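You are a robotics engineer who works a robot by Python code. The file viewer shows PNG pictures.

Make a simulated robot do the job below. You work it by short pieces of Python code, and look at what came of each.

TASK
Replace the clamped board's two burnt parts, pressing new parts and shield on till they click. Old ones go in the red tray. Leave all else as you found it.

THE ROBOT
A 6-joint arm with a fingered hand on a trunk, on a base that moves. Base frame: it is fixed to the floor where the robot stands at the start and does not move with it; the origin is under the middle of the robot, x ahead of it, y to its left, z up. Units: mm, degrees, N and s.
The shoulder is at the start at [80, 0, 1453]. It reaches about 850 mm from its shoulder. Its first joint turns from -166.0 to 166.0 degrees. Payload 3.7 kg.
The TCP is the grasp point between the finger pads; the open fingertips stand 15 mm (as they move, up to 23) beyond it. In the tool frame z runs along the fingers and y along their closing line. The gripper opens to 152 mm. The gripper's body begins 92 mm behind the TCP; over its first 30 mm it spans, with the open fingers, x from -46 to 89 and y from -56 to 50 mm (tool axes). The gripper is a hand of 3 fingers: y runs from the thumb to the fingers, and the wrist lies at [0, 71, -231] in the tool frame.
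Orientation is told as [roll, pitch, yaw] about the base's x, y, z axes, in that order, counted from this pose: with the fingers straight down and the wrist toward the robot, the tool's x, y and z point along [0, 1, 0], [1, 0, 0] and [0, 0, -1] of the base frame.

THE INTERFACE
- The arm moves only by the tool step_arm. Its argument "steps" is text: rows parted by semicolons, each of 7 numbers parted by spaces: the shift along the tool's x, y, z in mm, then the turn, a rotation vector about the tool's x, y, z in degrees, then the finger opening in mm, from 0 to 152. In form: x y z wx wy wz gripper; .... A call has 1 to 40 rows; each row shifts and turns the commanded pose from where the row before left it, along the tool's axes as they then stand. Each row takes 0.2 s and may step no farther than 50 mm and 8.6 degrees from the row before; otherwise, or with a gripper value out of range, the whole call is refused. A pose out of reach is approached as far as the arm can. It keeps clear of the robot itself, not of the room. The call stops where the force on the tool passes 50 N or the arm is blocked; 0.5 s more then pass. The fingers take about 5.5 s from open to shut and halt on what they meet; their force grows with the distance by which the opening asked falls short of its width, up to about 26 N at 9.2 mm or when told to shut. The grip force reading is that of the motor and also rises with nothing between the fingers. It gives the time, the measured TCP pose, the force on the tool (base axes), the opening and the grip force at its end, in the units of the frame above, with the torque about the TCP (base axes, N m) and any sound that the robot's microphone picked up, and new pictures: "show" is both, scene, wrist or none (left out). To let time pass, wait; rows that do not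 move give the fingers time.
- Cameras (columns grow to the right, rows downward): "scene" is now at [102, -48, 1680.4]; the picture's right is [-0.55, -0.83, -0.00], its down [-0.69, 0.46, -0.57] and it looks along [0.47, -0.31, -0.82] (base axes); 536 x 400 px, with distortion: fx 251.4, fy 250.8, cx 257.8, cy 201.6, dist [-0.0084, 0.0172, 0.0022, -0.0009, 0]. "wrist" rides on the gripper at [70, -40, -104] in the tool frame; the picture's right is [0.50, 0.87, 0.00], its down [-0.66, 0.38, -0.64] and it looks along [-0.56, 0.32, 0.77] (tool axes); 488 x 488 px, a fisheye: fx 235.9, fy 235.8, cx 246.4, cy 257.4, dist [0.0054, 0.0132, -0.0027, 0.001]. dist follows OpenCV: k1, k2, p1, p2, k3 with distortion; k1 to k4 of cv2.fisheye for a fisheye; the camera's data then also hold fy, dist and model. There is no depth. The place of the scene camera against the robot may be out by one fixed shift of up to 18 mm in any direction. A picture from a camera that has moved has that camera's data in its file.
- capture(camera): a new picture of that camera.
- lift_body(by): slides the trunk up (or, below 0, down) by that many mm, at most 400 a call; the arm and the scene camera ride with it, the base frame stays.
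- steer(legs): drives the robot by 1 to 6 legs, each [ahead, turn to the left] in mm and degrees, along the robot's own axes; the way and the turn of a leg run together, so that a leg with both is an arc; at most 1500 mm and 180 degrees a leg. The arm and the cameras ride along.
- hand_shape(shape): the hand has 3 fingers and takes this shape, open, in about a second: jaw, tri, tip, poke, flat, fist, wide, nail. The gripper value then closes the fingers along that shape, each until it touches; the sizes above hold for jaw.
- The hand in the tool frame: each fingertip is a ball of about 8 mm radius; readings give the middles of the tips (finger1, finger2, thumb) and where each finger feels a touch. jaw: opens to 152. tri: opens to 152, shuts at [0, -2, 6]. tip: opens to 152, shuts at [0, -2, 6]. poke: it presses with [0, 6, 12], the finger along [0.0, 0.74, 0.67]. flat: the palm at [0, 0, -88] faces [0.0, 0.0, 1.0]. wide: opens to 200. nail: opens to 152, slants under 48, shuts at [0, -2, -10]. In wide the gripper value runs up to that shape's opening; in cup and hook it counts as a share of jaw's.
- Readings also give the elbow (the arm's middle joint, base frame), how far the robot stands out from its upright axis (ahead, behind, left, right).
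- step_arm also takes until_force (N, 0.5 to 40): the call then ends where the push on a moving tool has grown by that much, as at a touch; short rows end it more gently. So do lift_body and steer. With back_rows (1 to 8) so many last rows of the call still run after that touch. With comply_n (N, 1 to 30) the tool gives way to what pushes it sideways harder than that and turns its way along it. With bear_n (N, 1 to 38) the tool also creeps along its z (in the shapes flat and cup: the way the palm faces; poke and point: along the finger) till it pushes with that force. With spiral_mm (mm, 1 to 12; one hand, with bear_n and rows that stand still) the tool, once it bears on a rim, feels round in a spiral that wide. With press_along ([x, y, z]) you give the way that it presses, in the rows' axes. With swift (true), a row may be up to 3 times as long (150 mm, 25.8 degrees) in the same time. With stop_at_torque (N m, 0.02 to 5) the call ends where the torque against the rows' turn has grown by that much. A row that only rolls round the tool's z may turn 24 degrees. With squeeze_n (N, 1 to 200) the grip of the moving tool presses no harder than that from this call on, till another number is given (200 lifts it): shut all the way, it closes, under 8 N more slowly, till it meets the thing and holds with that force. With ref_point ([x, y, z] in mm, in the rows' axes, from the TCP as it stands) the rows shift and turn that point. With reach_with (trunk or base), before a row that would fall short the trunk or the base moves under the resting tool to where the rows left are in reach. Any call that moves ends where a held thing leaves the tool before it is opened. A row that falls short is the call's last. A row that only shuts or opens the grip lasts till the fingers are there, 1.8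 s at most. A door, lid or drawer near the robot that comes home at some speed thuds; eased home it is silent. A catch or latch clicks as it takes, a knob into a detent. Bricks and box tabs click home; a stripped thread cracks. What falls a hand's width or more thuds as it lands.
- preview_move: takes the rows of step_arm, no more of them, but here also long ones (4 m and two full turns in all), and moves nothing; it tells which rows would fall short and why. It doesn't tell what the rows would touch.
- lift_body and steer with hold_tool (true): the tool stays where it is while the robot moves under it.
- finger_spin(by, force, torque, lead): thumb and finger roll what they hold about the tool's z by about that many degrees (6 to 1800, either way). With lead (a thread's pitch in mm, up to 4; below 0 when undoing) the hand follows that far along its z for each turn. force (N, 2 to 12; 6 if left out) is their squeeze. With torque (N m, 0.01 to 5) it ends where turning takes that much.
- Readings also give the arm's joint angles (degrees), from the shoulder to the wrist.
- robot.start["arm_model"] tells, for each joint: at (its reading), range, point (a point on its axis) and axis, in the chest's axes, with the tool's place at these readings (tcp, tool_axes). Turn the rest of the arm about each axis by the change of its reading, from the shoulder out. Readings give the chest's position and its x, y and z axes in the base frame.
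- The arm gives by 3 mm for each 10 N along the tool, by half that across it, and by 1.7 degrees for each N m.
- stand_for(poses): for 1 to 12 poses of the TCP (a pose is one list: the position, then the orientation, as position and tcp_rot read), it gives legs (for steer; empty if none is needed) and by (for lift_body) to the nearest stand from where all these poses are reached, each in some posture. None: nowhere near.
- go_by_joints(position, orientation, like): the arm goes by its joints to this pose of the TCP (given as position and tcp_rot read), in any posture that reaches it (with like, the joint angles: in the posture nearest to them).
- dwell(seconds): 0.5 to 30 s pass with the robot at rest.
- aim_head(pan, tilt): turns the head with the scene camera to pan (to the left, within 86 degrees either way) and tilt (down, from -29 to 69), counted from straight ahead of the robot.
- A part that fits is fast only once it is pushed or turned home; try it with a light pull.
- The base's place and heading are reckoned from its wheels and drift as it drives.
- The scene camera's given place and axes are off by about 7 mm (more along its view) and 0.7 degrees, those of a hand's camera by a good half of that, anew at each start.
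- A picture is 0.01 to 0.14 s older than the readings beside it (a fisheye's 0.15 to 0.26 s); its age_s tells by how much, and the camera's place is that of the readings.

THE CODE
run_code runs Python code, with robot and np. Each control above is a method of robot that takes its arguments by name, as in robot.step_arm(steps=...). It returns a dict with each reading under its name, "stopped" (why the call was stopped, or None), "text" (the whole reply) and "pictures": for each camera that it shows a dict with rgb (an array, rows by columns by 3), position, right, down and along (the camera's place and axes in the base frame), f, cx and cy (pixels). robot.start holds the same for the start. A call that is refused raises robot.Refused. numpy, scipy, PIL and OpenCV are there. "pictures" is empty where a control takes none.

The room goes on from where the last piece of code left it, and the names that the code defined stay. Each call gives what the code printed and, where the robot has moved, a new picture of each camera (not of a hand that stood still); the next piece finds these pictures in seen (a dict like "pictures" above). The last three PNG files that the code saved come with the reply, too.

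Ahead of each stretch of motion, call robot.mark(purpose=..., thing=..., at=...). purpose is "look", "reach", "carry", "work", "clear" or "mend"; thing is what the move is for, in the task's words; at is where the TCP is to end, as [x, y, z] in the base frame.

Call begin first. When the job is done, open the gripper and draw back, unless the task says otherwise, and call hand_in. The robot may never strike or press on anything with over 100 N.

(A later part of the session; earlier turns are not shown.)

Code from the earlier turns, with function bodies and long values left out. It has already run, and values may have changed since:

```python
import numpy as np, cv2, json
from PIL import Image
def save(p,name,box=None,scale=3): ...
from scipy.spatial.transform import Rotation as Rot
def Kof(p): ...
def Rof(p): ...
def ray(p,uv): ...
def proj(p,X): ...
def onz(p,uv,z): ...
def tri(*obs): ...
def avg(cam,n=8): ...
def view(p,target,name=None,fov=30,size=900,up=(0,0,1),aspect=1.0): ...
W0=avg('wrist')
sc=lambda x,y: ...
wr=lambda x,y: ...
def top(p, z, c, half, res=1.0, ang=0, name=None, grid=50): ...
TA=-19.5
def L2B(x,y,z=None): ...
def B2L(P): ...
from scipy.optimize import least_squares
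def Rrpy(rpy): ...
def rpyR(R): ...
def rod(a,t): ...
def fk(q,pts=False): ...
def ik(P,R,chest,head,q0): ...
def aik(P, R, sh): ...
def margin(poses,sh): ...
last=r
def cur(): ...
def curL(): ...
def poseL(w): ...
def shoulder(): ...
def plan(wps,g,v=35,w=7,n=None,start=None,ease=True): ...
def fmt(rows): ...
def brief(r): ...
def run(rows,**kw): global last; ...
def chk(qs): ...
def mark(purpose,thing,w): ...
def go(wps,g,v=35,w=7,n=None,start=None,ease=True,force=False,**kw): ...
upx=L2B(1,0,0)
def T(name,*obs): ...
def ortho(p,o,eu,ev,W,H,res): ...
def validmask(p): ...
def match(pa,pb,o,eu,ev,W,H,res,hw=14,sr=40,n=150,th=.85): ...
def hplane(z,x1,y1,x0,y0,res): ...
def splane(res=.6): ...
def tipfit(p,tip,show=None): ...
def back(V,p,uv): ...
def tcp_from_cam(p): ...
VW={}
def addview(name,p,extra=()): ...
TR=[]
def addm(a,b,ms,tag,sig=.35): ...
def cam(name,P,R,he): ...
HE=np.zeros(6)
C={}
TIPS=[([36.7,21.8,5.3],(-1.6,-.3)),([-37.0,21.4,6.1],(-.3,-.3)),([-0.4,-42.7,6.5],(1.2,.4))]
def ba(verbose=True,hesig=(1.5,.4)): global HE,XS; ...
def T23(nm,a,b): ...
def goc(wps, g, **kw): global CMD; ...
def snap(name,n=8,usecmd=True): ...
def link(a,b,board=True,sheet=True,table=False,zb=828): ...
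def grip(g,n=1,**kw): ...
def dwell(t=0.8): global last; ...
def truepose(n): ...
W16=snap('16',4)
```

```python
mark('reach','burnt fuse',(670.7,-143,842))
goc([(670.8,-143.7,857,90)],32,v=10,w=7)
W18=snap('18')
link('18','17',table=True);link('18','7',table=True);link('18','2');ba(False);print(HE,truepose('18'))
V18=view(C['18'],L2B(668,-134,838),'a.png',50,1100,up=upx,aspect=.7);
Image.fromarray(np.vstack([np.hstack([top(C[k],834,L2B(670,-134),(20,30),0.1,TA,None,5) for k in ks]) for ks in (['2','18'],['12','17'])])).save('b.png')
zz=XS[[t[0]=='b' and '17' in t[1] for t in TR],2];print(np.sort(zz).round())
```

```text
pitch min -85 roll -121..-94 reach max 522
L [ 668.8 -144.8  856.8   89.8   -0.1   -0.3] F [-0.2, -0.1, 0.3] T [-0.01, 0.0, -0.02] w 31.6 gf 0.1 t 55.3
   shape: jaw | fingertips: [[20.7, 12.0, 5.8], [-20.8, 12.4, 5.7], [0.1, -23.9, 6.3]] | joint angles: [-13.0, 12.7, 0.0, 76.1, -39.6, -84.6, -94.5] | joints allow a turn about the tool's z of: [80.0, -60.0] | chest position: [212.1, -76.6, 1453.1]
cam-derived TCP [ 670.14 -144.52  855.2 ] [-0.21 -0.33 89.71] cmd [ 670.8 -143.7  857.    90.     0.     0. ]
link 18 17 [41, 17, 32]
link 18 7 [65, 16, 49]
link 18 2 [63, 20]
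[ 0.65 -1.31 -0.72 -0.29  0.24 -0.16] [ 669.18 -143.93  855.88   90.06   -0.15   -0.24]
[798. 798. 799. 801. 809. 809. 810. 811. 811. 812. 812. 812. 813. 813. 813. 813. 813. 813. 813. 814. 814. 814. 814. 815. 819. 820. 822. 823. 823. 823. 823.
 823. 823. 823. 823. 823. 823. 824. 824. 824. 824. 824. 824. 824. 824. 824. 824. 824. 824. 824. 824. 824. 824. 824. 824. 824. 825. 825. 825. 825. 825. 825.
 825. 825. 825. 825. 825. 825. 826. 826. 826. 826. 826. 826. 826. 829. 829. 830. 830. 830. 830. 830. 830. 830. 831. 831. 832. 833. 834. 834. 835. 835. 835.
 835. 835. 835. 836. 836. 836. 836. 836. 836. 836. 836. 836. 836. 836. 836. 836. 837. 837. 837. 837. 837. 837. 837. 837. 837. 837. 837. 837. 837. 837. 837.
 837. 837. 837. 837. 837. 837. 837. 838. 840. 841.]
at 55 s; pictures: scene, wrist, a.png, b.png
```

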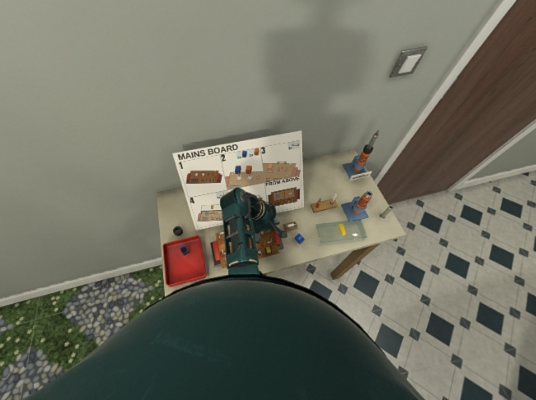

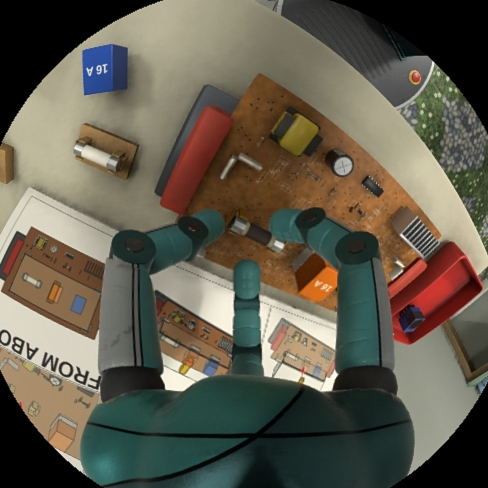

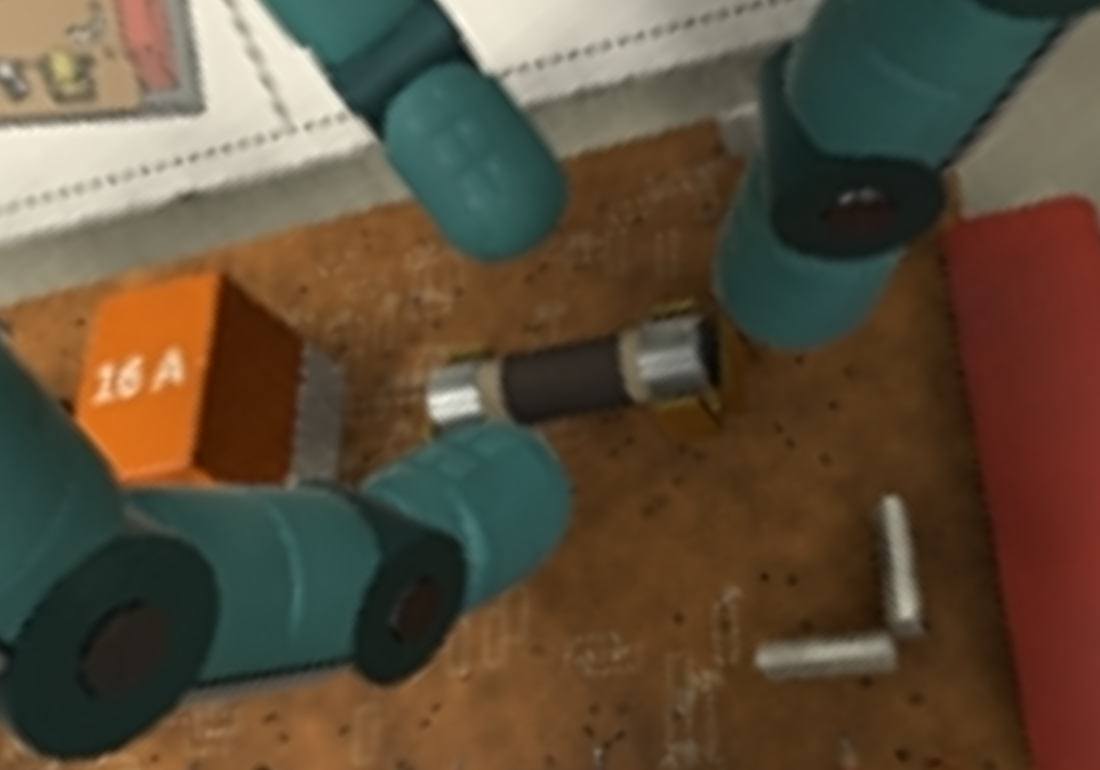

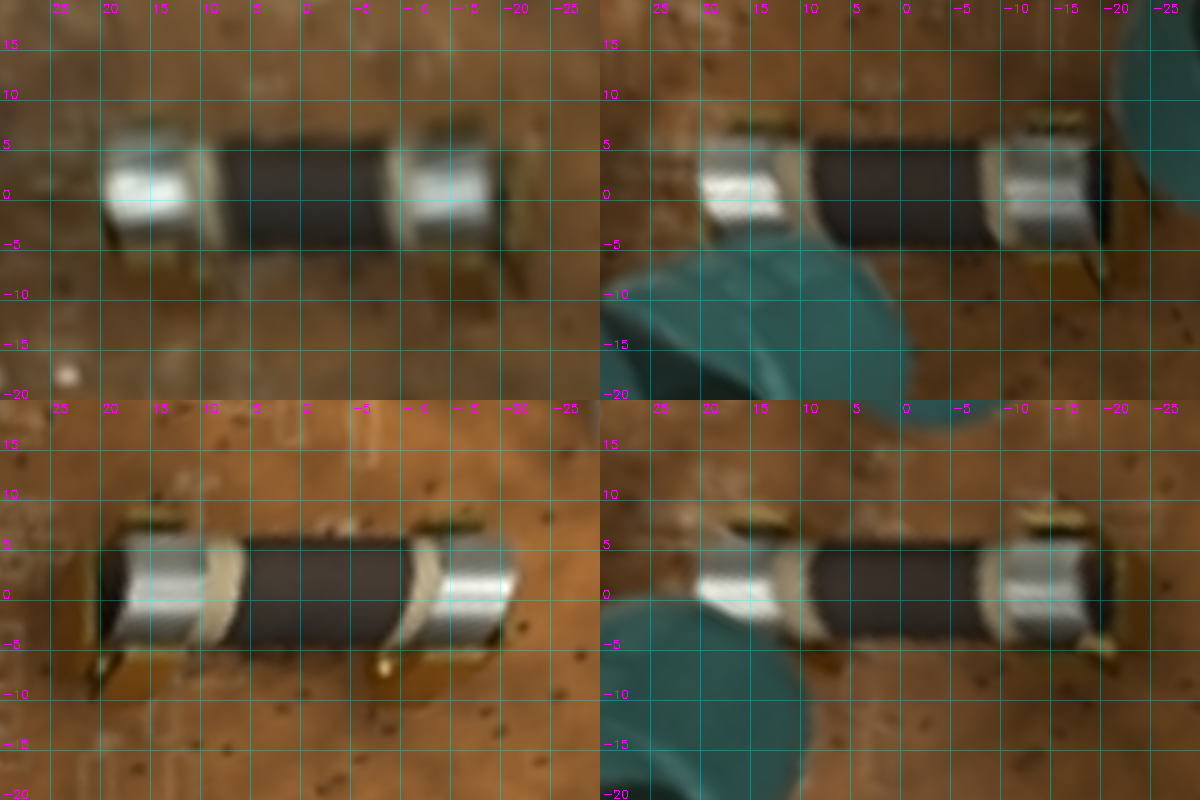

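```python
r=goc([(672.4,-143.2,852,90),(672.5,-143.2,841.5,90)],32,v=3.5,until_force=2.5)
W19=snap('19')
link('19','18',table=True,zb=825);link('19','17',zb=825);ba(False);print(HE,truepose('19'))
V19=view(C['19'],L2B(668,-134,838),'a.png',50,1100,up=upx,aspect=.7);
```

```text
pitch min -84 roll -94..-92 reach max 534
L [ 669.8 -143.5  844.4   89.8   -0.1   -0.3] F [-0.3, -0.2, -0.4] T [-0.01, 0.01, -0.02] w 32.2 gf 0.0 t 57.1
   shape: jaw | fingertips: [[20.7, 12.0, 5.8], [-20.8, 12.4, 5.7], [0.1, -23.9, 6.3]] | joint angles: [-13.2, 13.4, 0.0, 72.6, -39.8, -82.5, -92.5] | joints allow a turn about the tool's z of: [280.0, -60.0] | chest position: [212.2, -76.6, 1453.1] | stopped in row 7: the force on the tool changed by as much as was asked; the commanded pose now lies on the row's line, as far along as the tool got
cam-derived TCP [ 671.45 -143.3   843.9 ] [-0.07 -0.3  89.71] cmd [ 669.83 -143.54  844.4    89.8    -0.1    -0.3 ]
link 19 18 [98, 67, 52]
link 19 17 [39, 18]
[ 0.61 -1.29 -0.77 -0.26  0.24 -0.15] [ 671.22 -143.26  844.05   89.87   -0.12   -0.26]
at 57 s; pictures: scene, wrist, a.png
```

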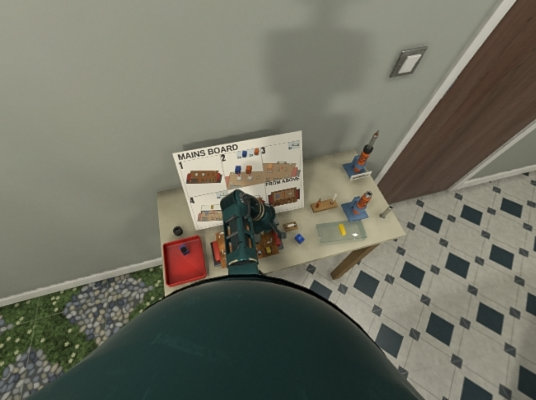

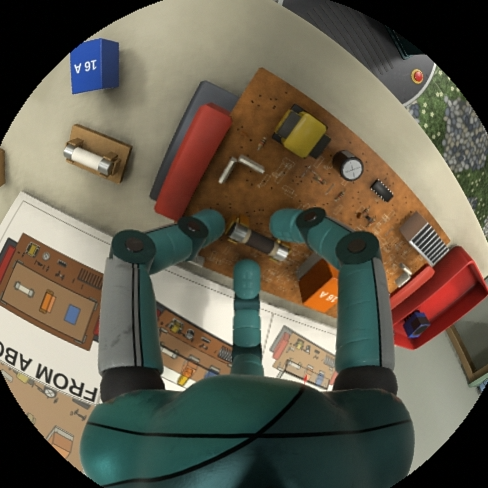

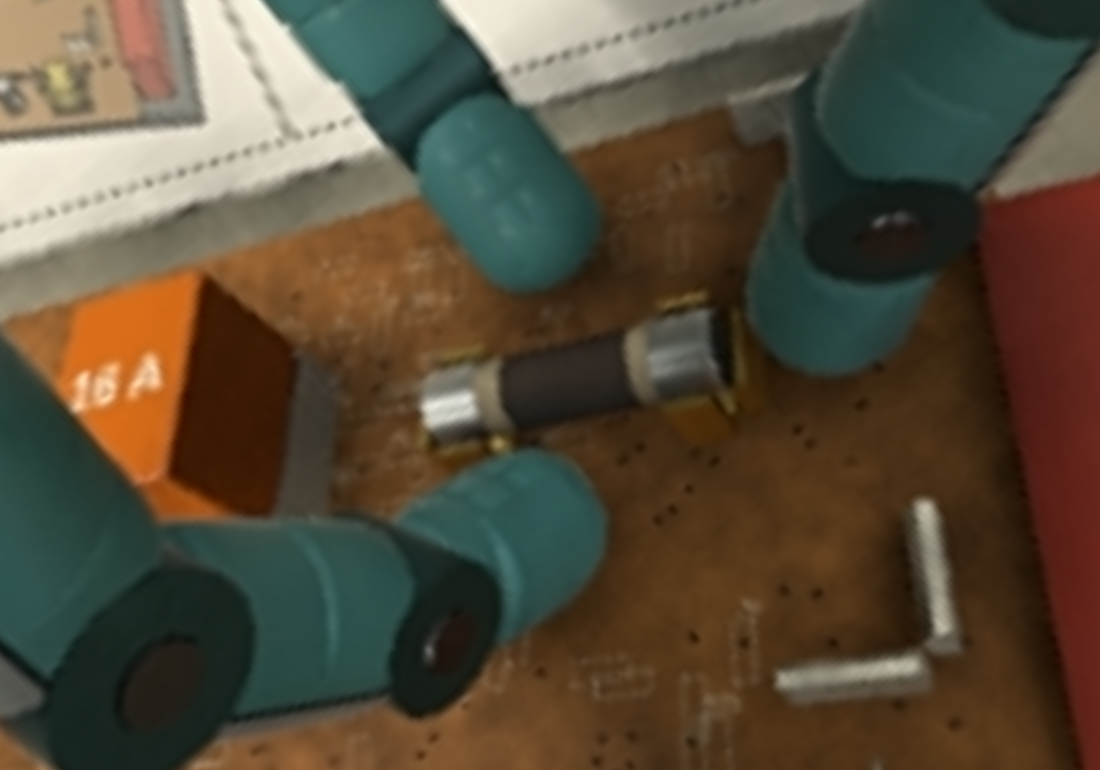

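```python
run([[0,0,1.2,0,0,0,32],[0,0,1.2,0,0,0,32],[0,0,1.1,0,0,0,32]],until_force=4)
W20=snap('20',usecmd=False)
link('20','19',table=True,zb=825);link('20','17',zb=825);ba(False);print(HE,truepose('20'))
```

```text
L [ 669.8 -143.4  844.3   89.8   -0.1   -0.3] F [0.5, -0.2, 0.7] T [-0.02, 0.0, 0.01] w 32.2 gf 0.1 t 58.2
   shape: jaw | fingertips: [[20.7, 12.0, 5.8], [-20.8, 12.4, 5.7], [0.1, -23.9, 6.3]] | touch: [[21.3, 7.9, 16.0], -, -] | joint angles: [-13.2, 13.4, 0.0, 72.6, -39.8, -82.5, -92.5] | joints allow a turn about the tool's z of: [280.0, -60.0] | chest position: [212.1, -76.5, 1453.1] | stopped in row 3: the force on the tool changed by as much as was asked; the commanded pose now lies on the row's line, as far along as the tool got
cam-derived TCP [ 671.24 -143.18  843.83] [-0.09 -0.3  89.7 ] cmd [ 669.83 -143.54  844.4    89.8    -0.1    -0.3 ]
link 20 19 [117, 80, 60]
link 20 17 [37, 17]
[ 0.57 -1.22 -0.81 -0.22  0.22 -0.13] [ 671.19 -143.22  844.07   89.79   -0.18   -0.26]
at 58 s; pictures: scene, wrist
```

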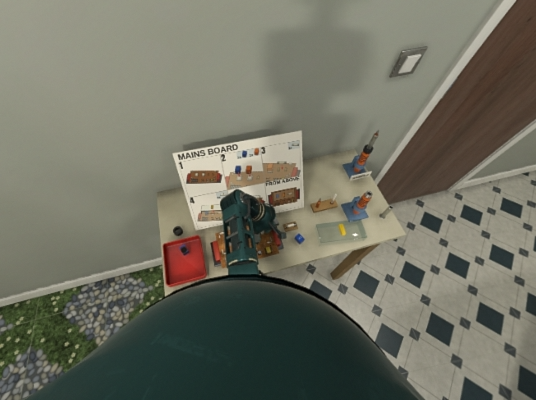

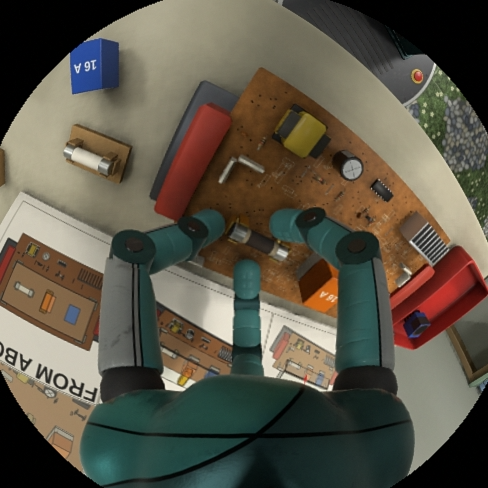

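```python
ct=cam('20',np.zeros(3),np.eye(3),HE)
ims=[];VT=[]
for tip in last['fingertips']:
    v=view(ct,tip,None,14,420,up=(0,0,-1)); VT.append(v); im=v['rgb'].copy()
    for g in range(0,420,30): 
        im[g,::6]=(255,255,0); im[::6,g]=(255,255,0)
    cv2.circle(im,(210,210),int(8.7/np.linalg.norm(tip-ct['position'])*v['f']),(255,0,0),1); ims.append(im)
Image.fromarray(np.hstack(ims)).save('a.png')
print([ (np.linalg.norm(tip-ct['position'])/VT[0]['f']).round(4) for tip in last['fingertips']])
```

```text
[np.float64(0.0774), np.float64(0.0894), np.float64(0.0775)]
at 58 s; pictures: a.png
```

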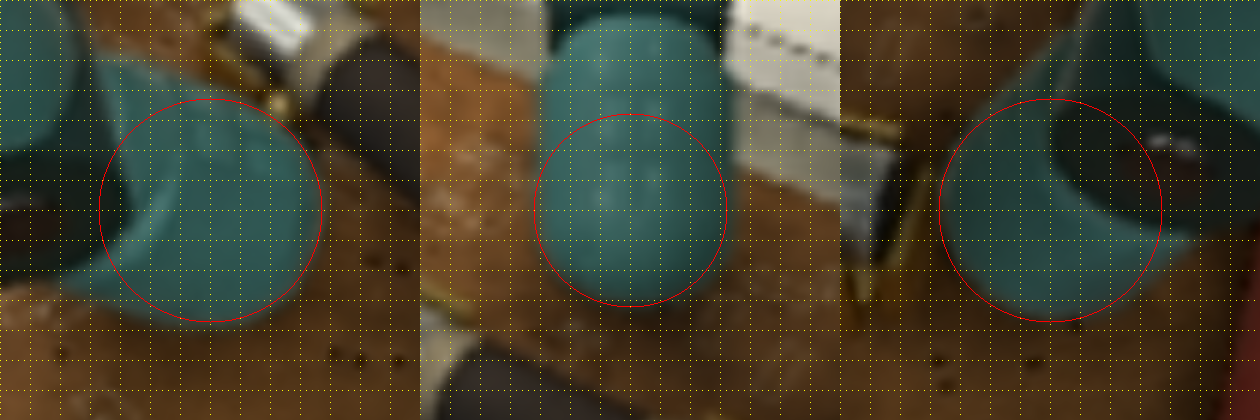

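```python
import inspect
BP=np.array([j for j,(t,X) in enumerate(zip(TR,XS)) if t[0]=='b' and abs(X[2]-824.5)<2.2 and np.linalg.norm(np.diff([C[k]['position'] for k in t[1]],axis=0))>45 and -184<X[1]<0 and 595<X[0]<712])
print(len(BP),XS[BP,2].mean(),np.linalg.lstsq(np.c_[XS[BP,:2]-[660,-130],np.ones(len(BP))],XS[BP,2],rcond=None)[0])
def ba(verbose=True,hesig=(3.5,.4)):
    global HE,XS
    names=[n for n in VW if any(n in t[1] for t in TR)]; nv=len(names); ix={n:i for i,n in enumerate(names)}
    obs={n:[] for n in names}
    for j,(t,o,sg) in enumerate(TR):
        for n,uv in o.items(): obs[n].append((j,uv[0],uv[1],sg))
    obs={n:np.array(v) for n,v in obs.items() if v}
    loc={}
    for n,o in obs.items():
        q=dict(VW[n]['pic']); q.update(right=[1,0,0],down=[0,1,0],along=[0,0,1]); loc[n]=ray(q,o[:,1:3]).reshape(-1,3)
    wts={n:np.ones(len(o)) for n,o in obs.items()}
    def unpack(x):
        cs={};ps={}
        for n in names:
            d=x[6+6*ix[n]:12+6*ix[n]]; ps[n]=(VW[n]['P']+d[:3],Rot.from_rotvec(d[3:],degrees=True).as_matrix()@VW[n]['R']); cs[n]=cam(n,*ps[n],x[:6])
        return cs,ps
    def f(x,full=False):
        cs,ps=unpack(x); A=np.zeros((len(TR),3,3));b=np.zeros((len(TR),3))
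        for n,o in obs.items():
            d=loc[n]@Rof(cs[n]).T; M=np.eye(3)-d[:,:,None]*d[:,None,:]; j=o[:,0].astype(int)
            A[j]+=M; b[j]+=M@cs[n]['position']
        X=np.linalg.solve(A,b[...,None])[...,0]; res=[];E={}
        for n,o in obs.items():
            e=(proj(cs[n],X[o[:,0].astype(int)]).reshape(-1,2)-o[:,1:3])/o[:,3:4]; E[n]=e; res.append((e*wts[n][:,None]).ravel())
        if full: return X,E
        res+= [x[:3]/hesig[0],x[3:6]/hesig[1],[(X[BP,2].mean()-(ps['19'][0][2]-15.8))/.3]]
        c0=cam(W0,np.zeros(3),np.eye(3),np.zeros(6)); c1=cam(W0,np.zeros(3),np.eye(3),x[:6])
        for t,dd in TIPS: res.append((proj(c1,t)-proj(c0,t)-dd)/1.0)
        for n in names:
            d=x[6+6*ix[n]:12+6*ix[n]]; k=np.sqrt(VW[n]['n']); res+=[d[:3]/1.1*k,d[3:]/.2*k]
        return np.concatenate(res)
    x=np.zeros(6+6*nv); x[:6]=HE
    for n in names: x[6+6*ix[n]:12+6*ix[n]]=VW[n].get('d',np.zeros(6))
    for it,c in enumerate((8,3,1.5,1.5)):
        X,E=f(x,True)
        for n in obs: wts[n]=1/(1+(np.linalg.norm(E[n],axis=1)/c)**2)
        o=least_squares(f,x,method='trf',max_nfev=6); x=o.x
    X,E=f(x,True); HE=x[:6]; cs,ps=unpack(x); C.update(cs); XS=B2L(X)
    for n in names: VW[n]['d']=x[6+6*ix[n]:12+6*ix[n]]; VW[n]['pose']=ps[n]
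    for n in VW:
        if n not in names: VW[n]['pose']=(VW[n]['P'],VW[n]['R']); C[n]=cam(n,*VW[n]['pose'],HE)
    if verbose:
        print('HE',HE)
        for n in names: print(n,VW[n]['d'],len(obs.get(n,[])),np.median(np.linalg.norm(E[n],axis=1)).round(2) if n in E else '')
keep=[j for j,t in enumerate(TR) if not('19' in t[1] and '20' in t[1])]
mp={j:i for i,j in enumerate(keep)}; BP=np.array([mp[j] for j in BP]); TR[:]=[TR[j] for j in keep]
ba(); print(truepose('19'),XS[BP,2].mean())
Image.fromarray(np.vstack([np.hstack([top(C[k],837.5,L2B(670,-134),(20,30),0.1,TA,None,5) for k in ks]) for ks in (['2','19'],['12','17'])])).save('b.png')
```

```text
212 824.5620641483212 [ -0.01  -0.   824.39]
HE [ 1.82 -2.26 -4.16 -0.17  0.28 -0.12]
1 [ 0.05 -0.08  0.13 -0.02 -0.04 -0.02] 6 0.39
2 [-1.68 -1.04 -0.42 -0.06  0.05 -0.4 ] 562 0.31
3 [-0.16 -0.19 -1.18 -0.04  0.    0.03] 763 0.22
4 [ 1.69 -1.61  0.25 -0.07 -0.23  0.09] 386 0.18
5 [ 0.41 -0.49 -1.06  0.    0.03  0.09] 378 0.23
7 [ 0.03  0.19 -0.26 -0.02 -0.1   0.03] 651 0.23
8 [-0.56  0.47 -0.45 -0.07  0.1   0.14] 55 0.67
11 [-0.46 -0.24 -0.36 -0.04  0.07 -0.05] 668 0.15
12 [-0.16  0.21  1.35  0.14  0.13 -0.03] 597 0.2
13 [-0.66  0.71  0.14 -0.25 -0.18  0.06] 317 0.2
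14 [-0.71  0.02 -0.02 -0.04  0.09 -0.03] 335 0.13
17 [ 1.39  1.62  1.71  0.25  0.16 -0.2 ] 426 0.26
18 [-0.64  0.65 -0.18  0.11  0.    0.21] 520 0.22
19 [ 0.85 -0.03  0.24 -0.06 -0.06  0.07] 274 0.16
20 [ 0.58  0.08  0.25 -0.1  -0.03  0.08] 54 0.17
[ 671.18 -143.2   844.47   89.85   -0.17   -0.26] 828.3349048049553
at 58 s; pictures: b.png
```

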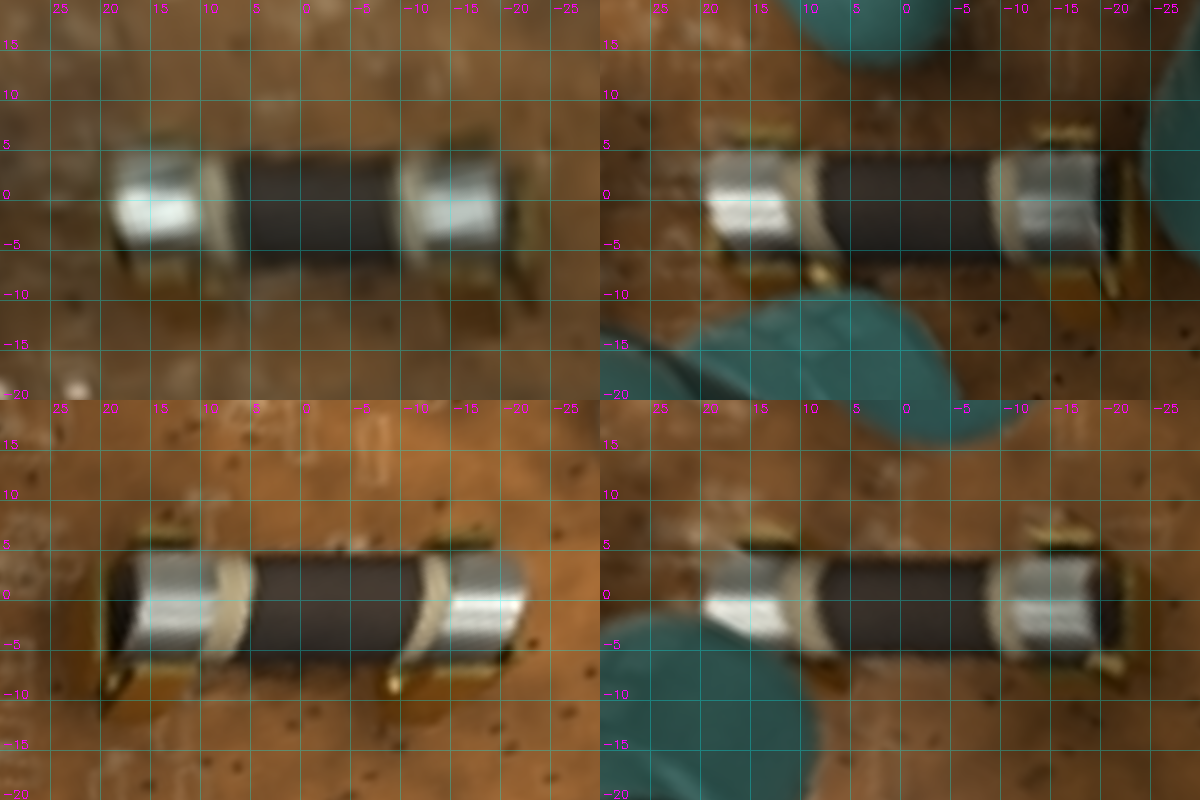

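```python
run([[2,-.4,-.6,0,0,0,32],[0,0,0,0,0,0,0],[0,0,0,0,0,0,0],[0,0,0,0,0,0,0]],squeeze_n=18)
W21=snap('21',usecmd=False)
V21=view(C['21'],L2B(668,-134,838),'a.png',50,1100,up=upx,aspect=.7);
```

```text
L [ 667.5 -144.1  845.4   89.8   -0.1   -0.2] F [-1.4, -2.1, 0.0] T [-0.07, -0.01, 0.03] w 17.5 gf 18.0 t 60.4
   mean force: [-0.67, -1.3, 0.13] | shape: jaw | fingertips: [[12.5, 7.7, 4.7], [-8.5, 5.5, 6.2], [-0.4, -19.5, 4.9]] | touch: [[6.7, 6.4, 5.7], [-3.6, 5.0, 6.0], [0.2, -13.5, 7.2]] | joint angles: [-13.0, 13.0, 0.0, 73.0, -39.9, -82.4, -92.7] | joints allow a turn about the tool's z of: [280.0, -60.0] | chest position: [213.0, -76.8, 1453.3]
cam-derived TCP [ 670.28 -145.59  843.55] [-0.23 -0.24 89.73] cmd [ 669.83 -143.54  844.4    89.8    -0.1    -0.3 ]
at 60 s; pictures: scene, wrist, a.png
```

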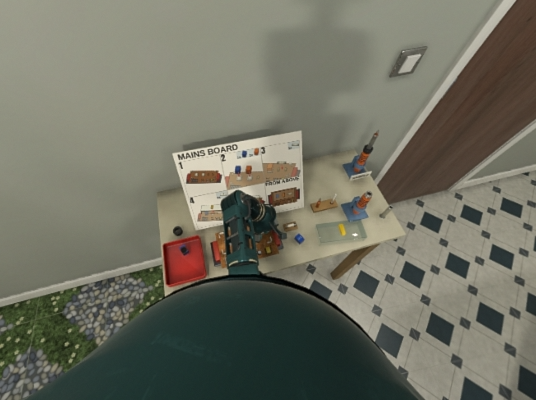

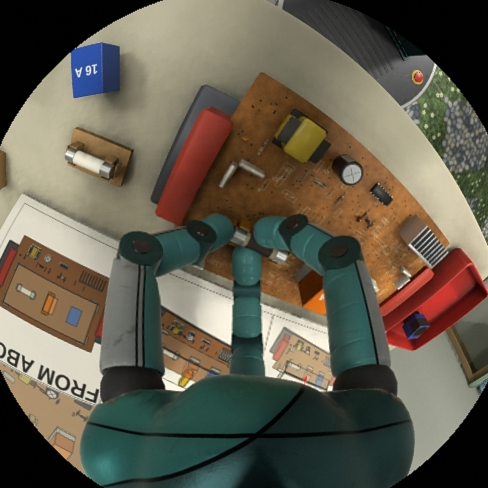

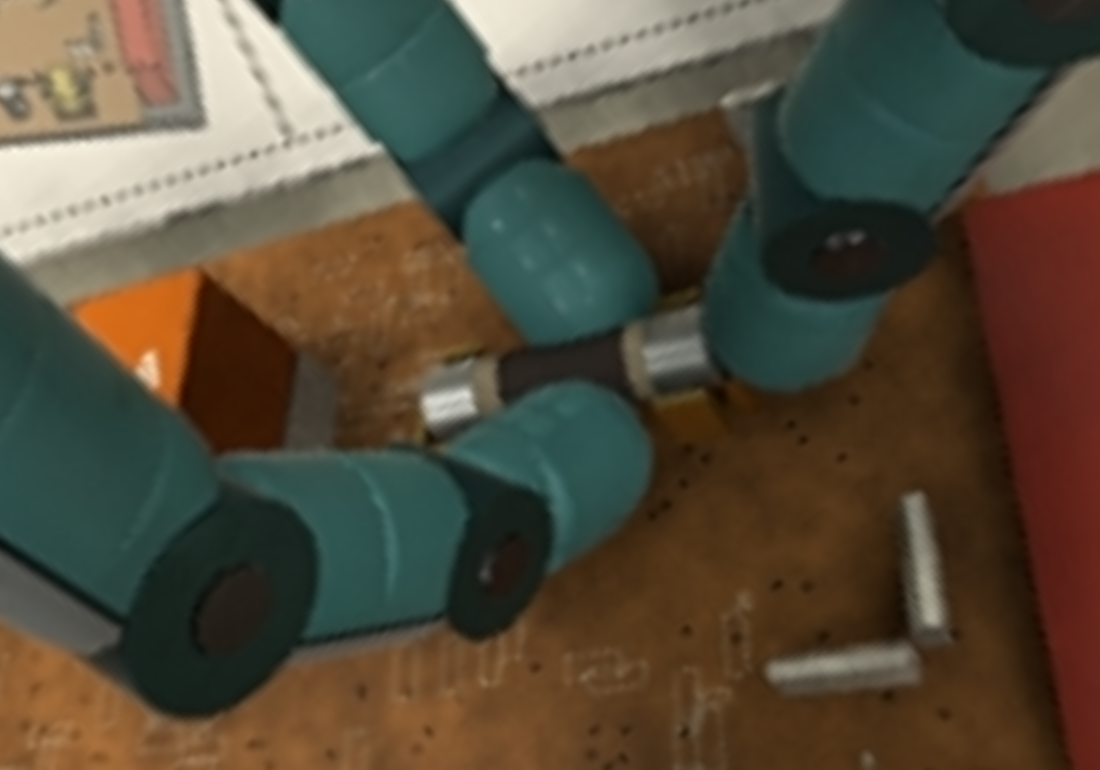

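```python
mark('work','burnt fuse',(669,-144,868))
CMD=np.array([669.2,-143.8,845,89.8,0,0])
goc([(669.2,-143.8,850,89.8),(669.2,-143.8,866,89.8)],0,v=3)
W22=snap('22')
V22=view(C['22'],L2B(668,-134,848),'a.png',50,1100,up=upx,aspect=.7);
```

```text
pitch min -86 roll -96..-93 reach max 529
L [ 668.8 -144.9  864.8   89.8   -0.2   -0.2] F [-0.6, -0.4, 0.0] T [0.02, 0.01, -0.01] w 14.5 gf 12.4 t 62.7
   shape: jaw | fingertips: [[9.9, 5.9, 5.2], [-8.6, 3.7, 5.0], [0.0, -13.9, 4.8]] | touch: [[6.3, 7.7, 13.2], [-3.0, 6.4, 12.0], [-0.1, -7.5, 6.3]] | joint angles: [-13.0, 12.5, 0.0, 78.5, -39.5, -86.2, -95.8] | joints allow a turn about the tool's z of: [60.0, -60.0] | chest position: [213.3, -76.3, 1453.4] | heard: pop
cam-derived TCP [ 670.86 -143.83  864.93] [-0.19 -0.28 89.77] cmd [ 669.2 -143.8  866.    89.8    0.     0. ]
at 63 s; pictures: scene, wrist, a.png
```

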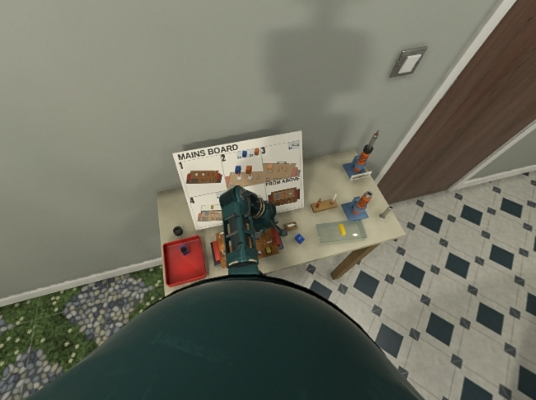

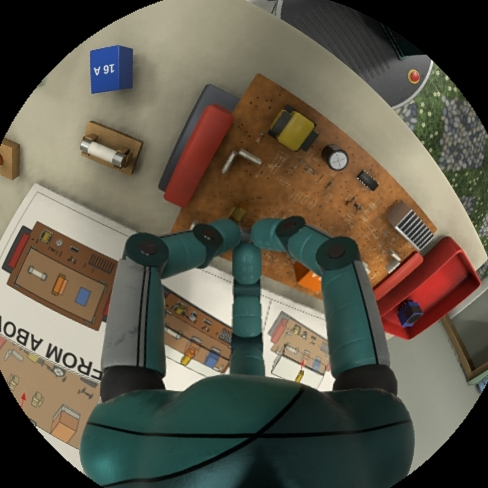

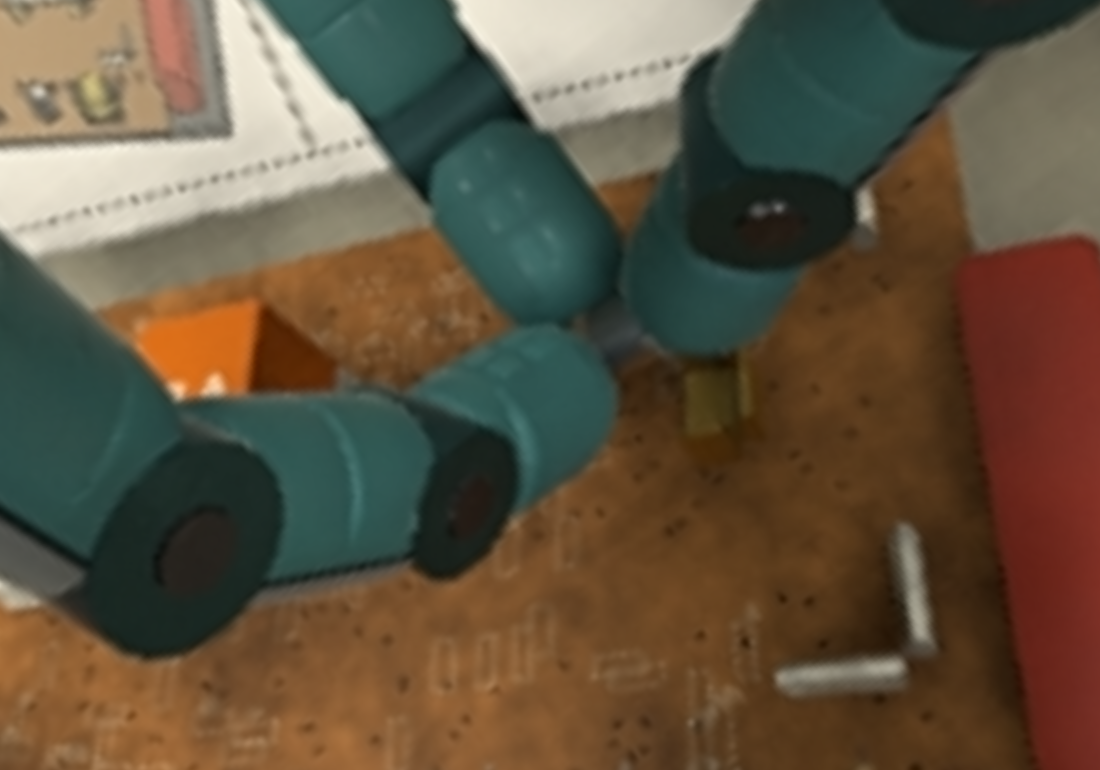

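```python
dwell(1.0)
p=avg('wrist',6)
a=cv2.resize(W22['rgb'][200:290,205:315].astype(np.uint8),None,fx=6,fy=6,interpolation=cv2.INTER_CUBIC); b=cv2.resize(p['rgb'][200:290,205:315].astype(np.uint8),None,fx=6,fy=6,interpolation=cv2.INTER_CUBIC)
Image.fromarray(np.clip(np.hstack([a,b])*1.7,0,255).astype(np.uint8)).save('a.png')
```

```text
L [ 668.3 -144.9  864.5   89.8   -0.1   -0.3] F [-0.7, 0.6, 0.0] T [-0.01, 0.0, -0.03] w 14.5 gf 12.6 t 63.7
   mean force: [0.26, 0.16, 0.0] | shape: jaw | fingertips: [[9.9, 5.9, 5.2], [-8.6, 3.7, 5.0], [0.4, -12.9, 2.8]] | touch: [[6.5, 8.2, 12.0], [-3.0, 6.8, 11.9], [0.4, -8.8, 5.5]] | joint angles: [-13.0, 12.4, 0.0, 78.5, -39.5, -86.2, -95.8] | chest position: [214.0, -77.6, 1452.7]
at 64 s; pictures: scene, wrist, a.png
```

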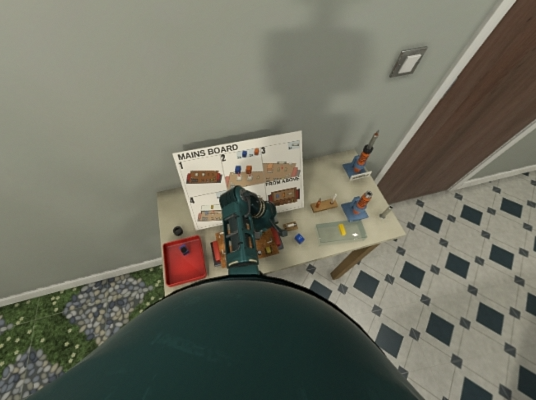

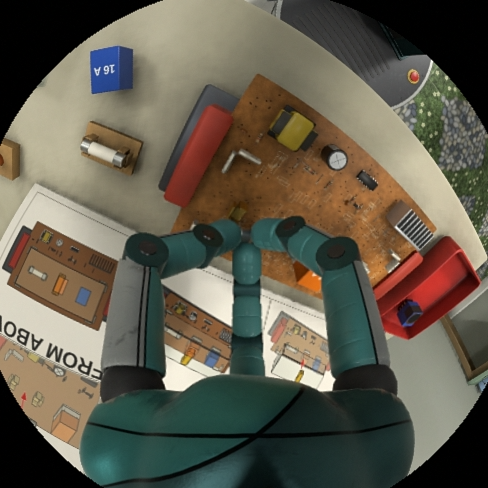

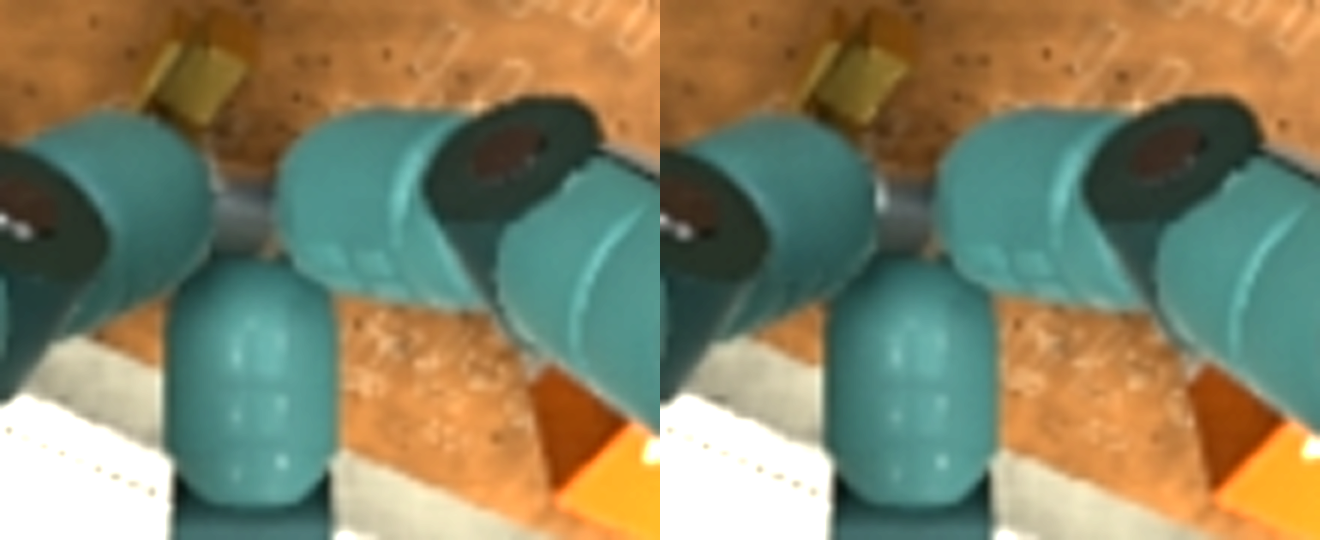

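```python
mark('carry','burnt fuse',(630,112,830))
r=goc([(669,-143.8,880,90),(660,-138,898,91)],0,v=8)
W23=snap('23')
V23=view(C['23'],L2B(668,-134,858),'a.png',50,1100,up=upx,aspect=.7);
```

```text
pitch min -92 roll -101..-96 reach max 511
L [ 658.4 -138.8  897.    91.1    0.    -0.3] F [-0.2, -0.6, 0.0] T [-0.03, -0.01, -0.01] w 14.6 gf 12.5 t 65.4
   shape: jaw | fingertips: [[9.9, 5.9, 5.2], [-8.6, 3.7, 5.0], [0.4, -12.9, 2.8]] | touch: [[6.0, 7.3, 11.4], [-2.8, 5.9, 11.9], [0.2, -6.7, 5.0]] | joint angles: [-13.7, 10.1, 0.0, 88.6, -39.4, -92.0, -101.3] | joints allow a turn about the tool's z of: [40.0, -60.0] | chest position: [214.0, -77.6, 1452.7]
cam-derived TCP [ 659.51 -138.19  897.44] [-0.01 -0.33 91.01] cmd [ 660. -138.  898.   91.    0.    0.]
at 65 s; pictures: scene, wrist, a.png
```

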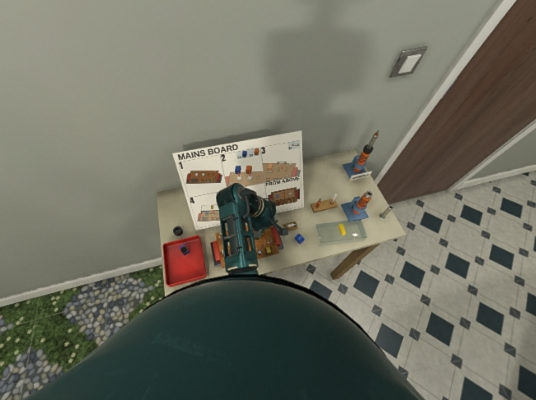

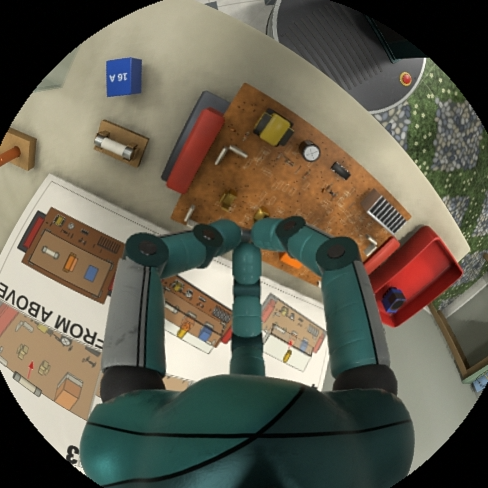

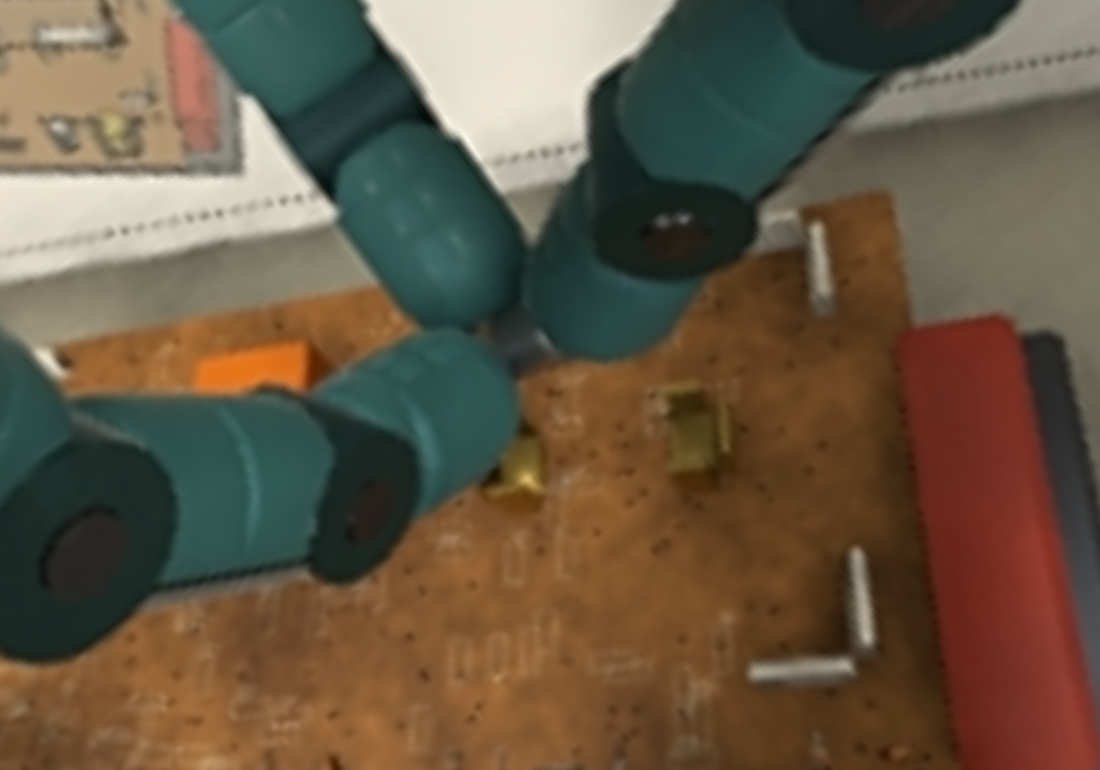

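```python
r=goc([(652,-30,897,104),(640,85,886,118),(630,118,862,122),(630,120,840,122)],0,v=24)
if r and not r['stopped']:
    r=goc([(630,120,818,122)],0,v=4,until_force=3)
W24=snap('24')
```

```text
pitch min -97 roll -101..-84 reach max 523
L [629.4 118.4 839.9 121.9  -0.3  -0.4] F [0.2, 0.3, 0.1] T [0.0, 0.0, -0.04] w 14.9 gf 13.1 t 68.9
   shape: jaw | fingertips: [[10.2, 6.2, 5.6], [-8.6, 3.7, 5.0], [0.4, -12.9, 2.8]] | touch: [[6.3, 7.4, 13.0], [-2.4, 5.4, 12.0], [-0.2, -6.9, 4.9]] | joint angles: [-55.6, 10.8, 0.0, 75.5, -39.5, -89.1, -84.7] | joints allow a turn about the tool's z of: [70.0, -70.0] | chest position: [214.0, -77.4, 1452.7]
pitch min -89 roll -84..-81 reach max 540
L [629.8 119.8 821.6 121.9  -0.2  -0.4] F [-0.7, -0.1, 0.7] T [-0.04, 0.02, 0.0] w 15.0 gf 16.2 t 71.1
   shape: jaw | fingertips: [[9.4, 5.9, 4.6], [-7.0, 4.3, 4.7], [-1.2, -8.9, -0.3]] | touch: [[5.0, 6.8, 11.8], [-3.3, 6.3, 13.1], [-0.8, -8.3, 8.3]] | joint angles: [-55.5, 11.6, 0.0, 69.9, -39.7, -85.5, -81.8] | joints allow a turn about the tool's z of: [270.0, -70.0] | chest position: [214.0, -77.5, 1452.7] | stopped in row 8: the force on the tool changed by as much as was asked; the commanded pose now lies on the row's line, as far along as the tool got
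cam-derived TCP [630.79 119.46 821.18] [ -0.34  -0.37 122.02] cmd [629.83 119.81 821.6  121.9   -0.2   -0.4 ]
at 71 s; pictures: scene, wrist
```

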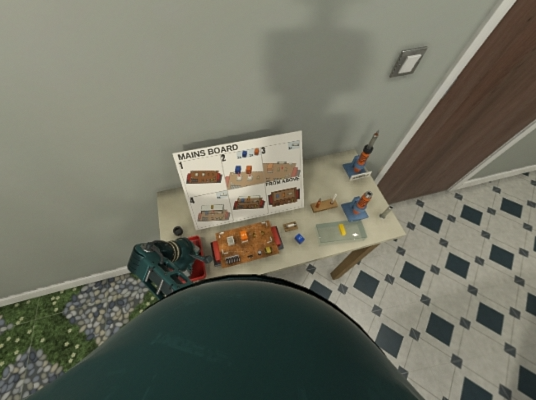

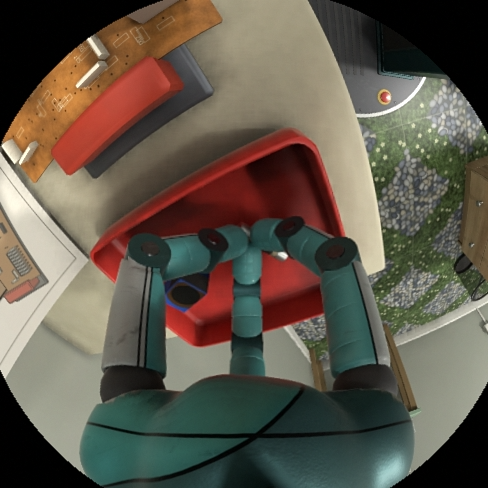

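```python
mark('clear','burnt fuse',(630,120,865))
CMD=np.array([630,120,821.5,122,0,0])
grip(32)
goc([(630,120,865,122)],40,v=18)
W25=snap('25',4)
save(W25,'c.png',(100,80,400,380),3)
link('23','18',table=True);link('23','17',table=True);link('23','2',table=True);ba(False);print(HE)
Image.fromarray(np.vstack([np.hstack([top(C[k],828,L2B(620,-268),(30,30),0.15,TA,None,10) for k in ks]) for ks in (['2','7','8'],['18','19','23'])])).save('a.png')
Image.fromarray(np.vstack([np.hstack([top(C[k],814,L2B(678,-260),(25,35),0.15,TA,None,10) for k in ks]) for ks in (['2','7','10'],['17','19','23'])])).save('b.png')
```

```text
L [629.9 119.7 821.2 121.9  -0.2  -0.4] F [0.0, 0.7, -0.2] T [-0.01, -0.01, -0.01] w 32.4 gf 0.1 t 72.1
   mean force: [-0.23, -0.11, 0.72] | shape: jaw | fingertips: [[22.4, 13.4, 6.3], [-22.1, 12.3, 6.3], [0.5, -24.7, 6.4]] | joint angles: [-55.5, 11.7, 0.0, 69.8, -39.7, -85.4, -81.7] | joints allow a turn about the tool's z of: [270.0, -70.0] | chest position: [214.0, -77.5, 1452.7]
pitch min -94 roll -88..-82 reach max 533
L [629.8 118.7 866.1 122.   -0.3  -0.4] F [-0.1, 0.0, -0.7] T [-0.01, -0.05, -0.01] w 39.8 gf 0.0 t 73.4
   shape: jaw | fingertips: [[24.8, 14.0, 7.3], [-25.3, 13.8, 6.1], [-0.1, -28.0, 5.6]] | joint angles: [-55.5, 9.9, 0.0, 82.0, -39.6, -93.4, -88.4] | joints allow a turn about the tool's z of: [40.0, -70.0] | chest position: [214.1, -77.5, 1452.7]
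cam-derived TCP [630.88 119.12 865.2 ] [ -0.36  -0.37 121.88] cmd [630. 120. 865. 122.   0.   0.]
link 23 18 [85, 48, 46]
link 23 17 [39, 10, 26]
link 23 2 [62, 17, 16]
[ 1.99 -2.16 -4.14 -0.18  0.2  -0.09]
at 73 s; pictures: scene, wrist, c.png, a.png, b.png
```

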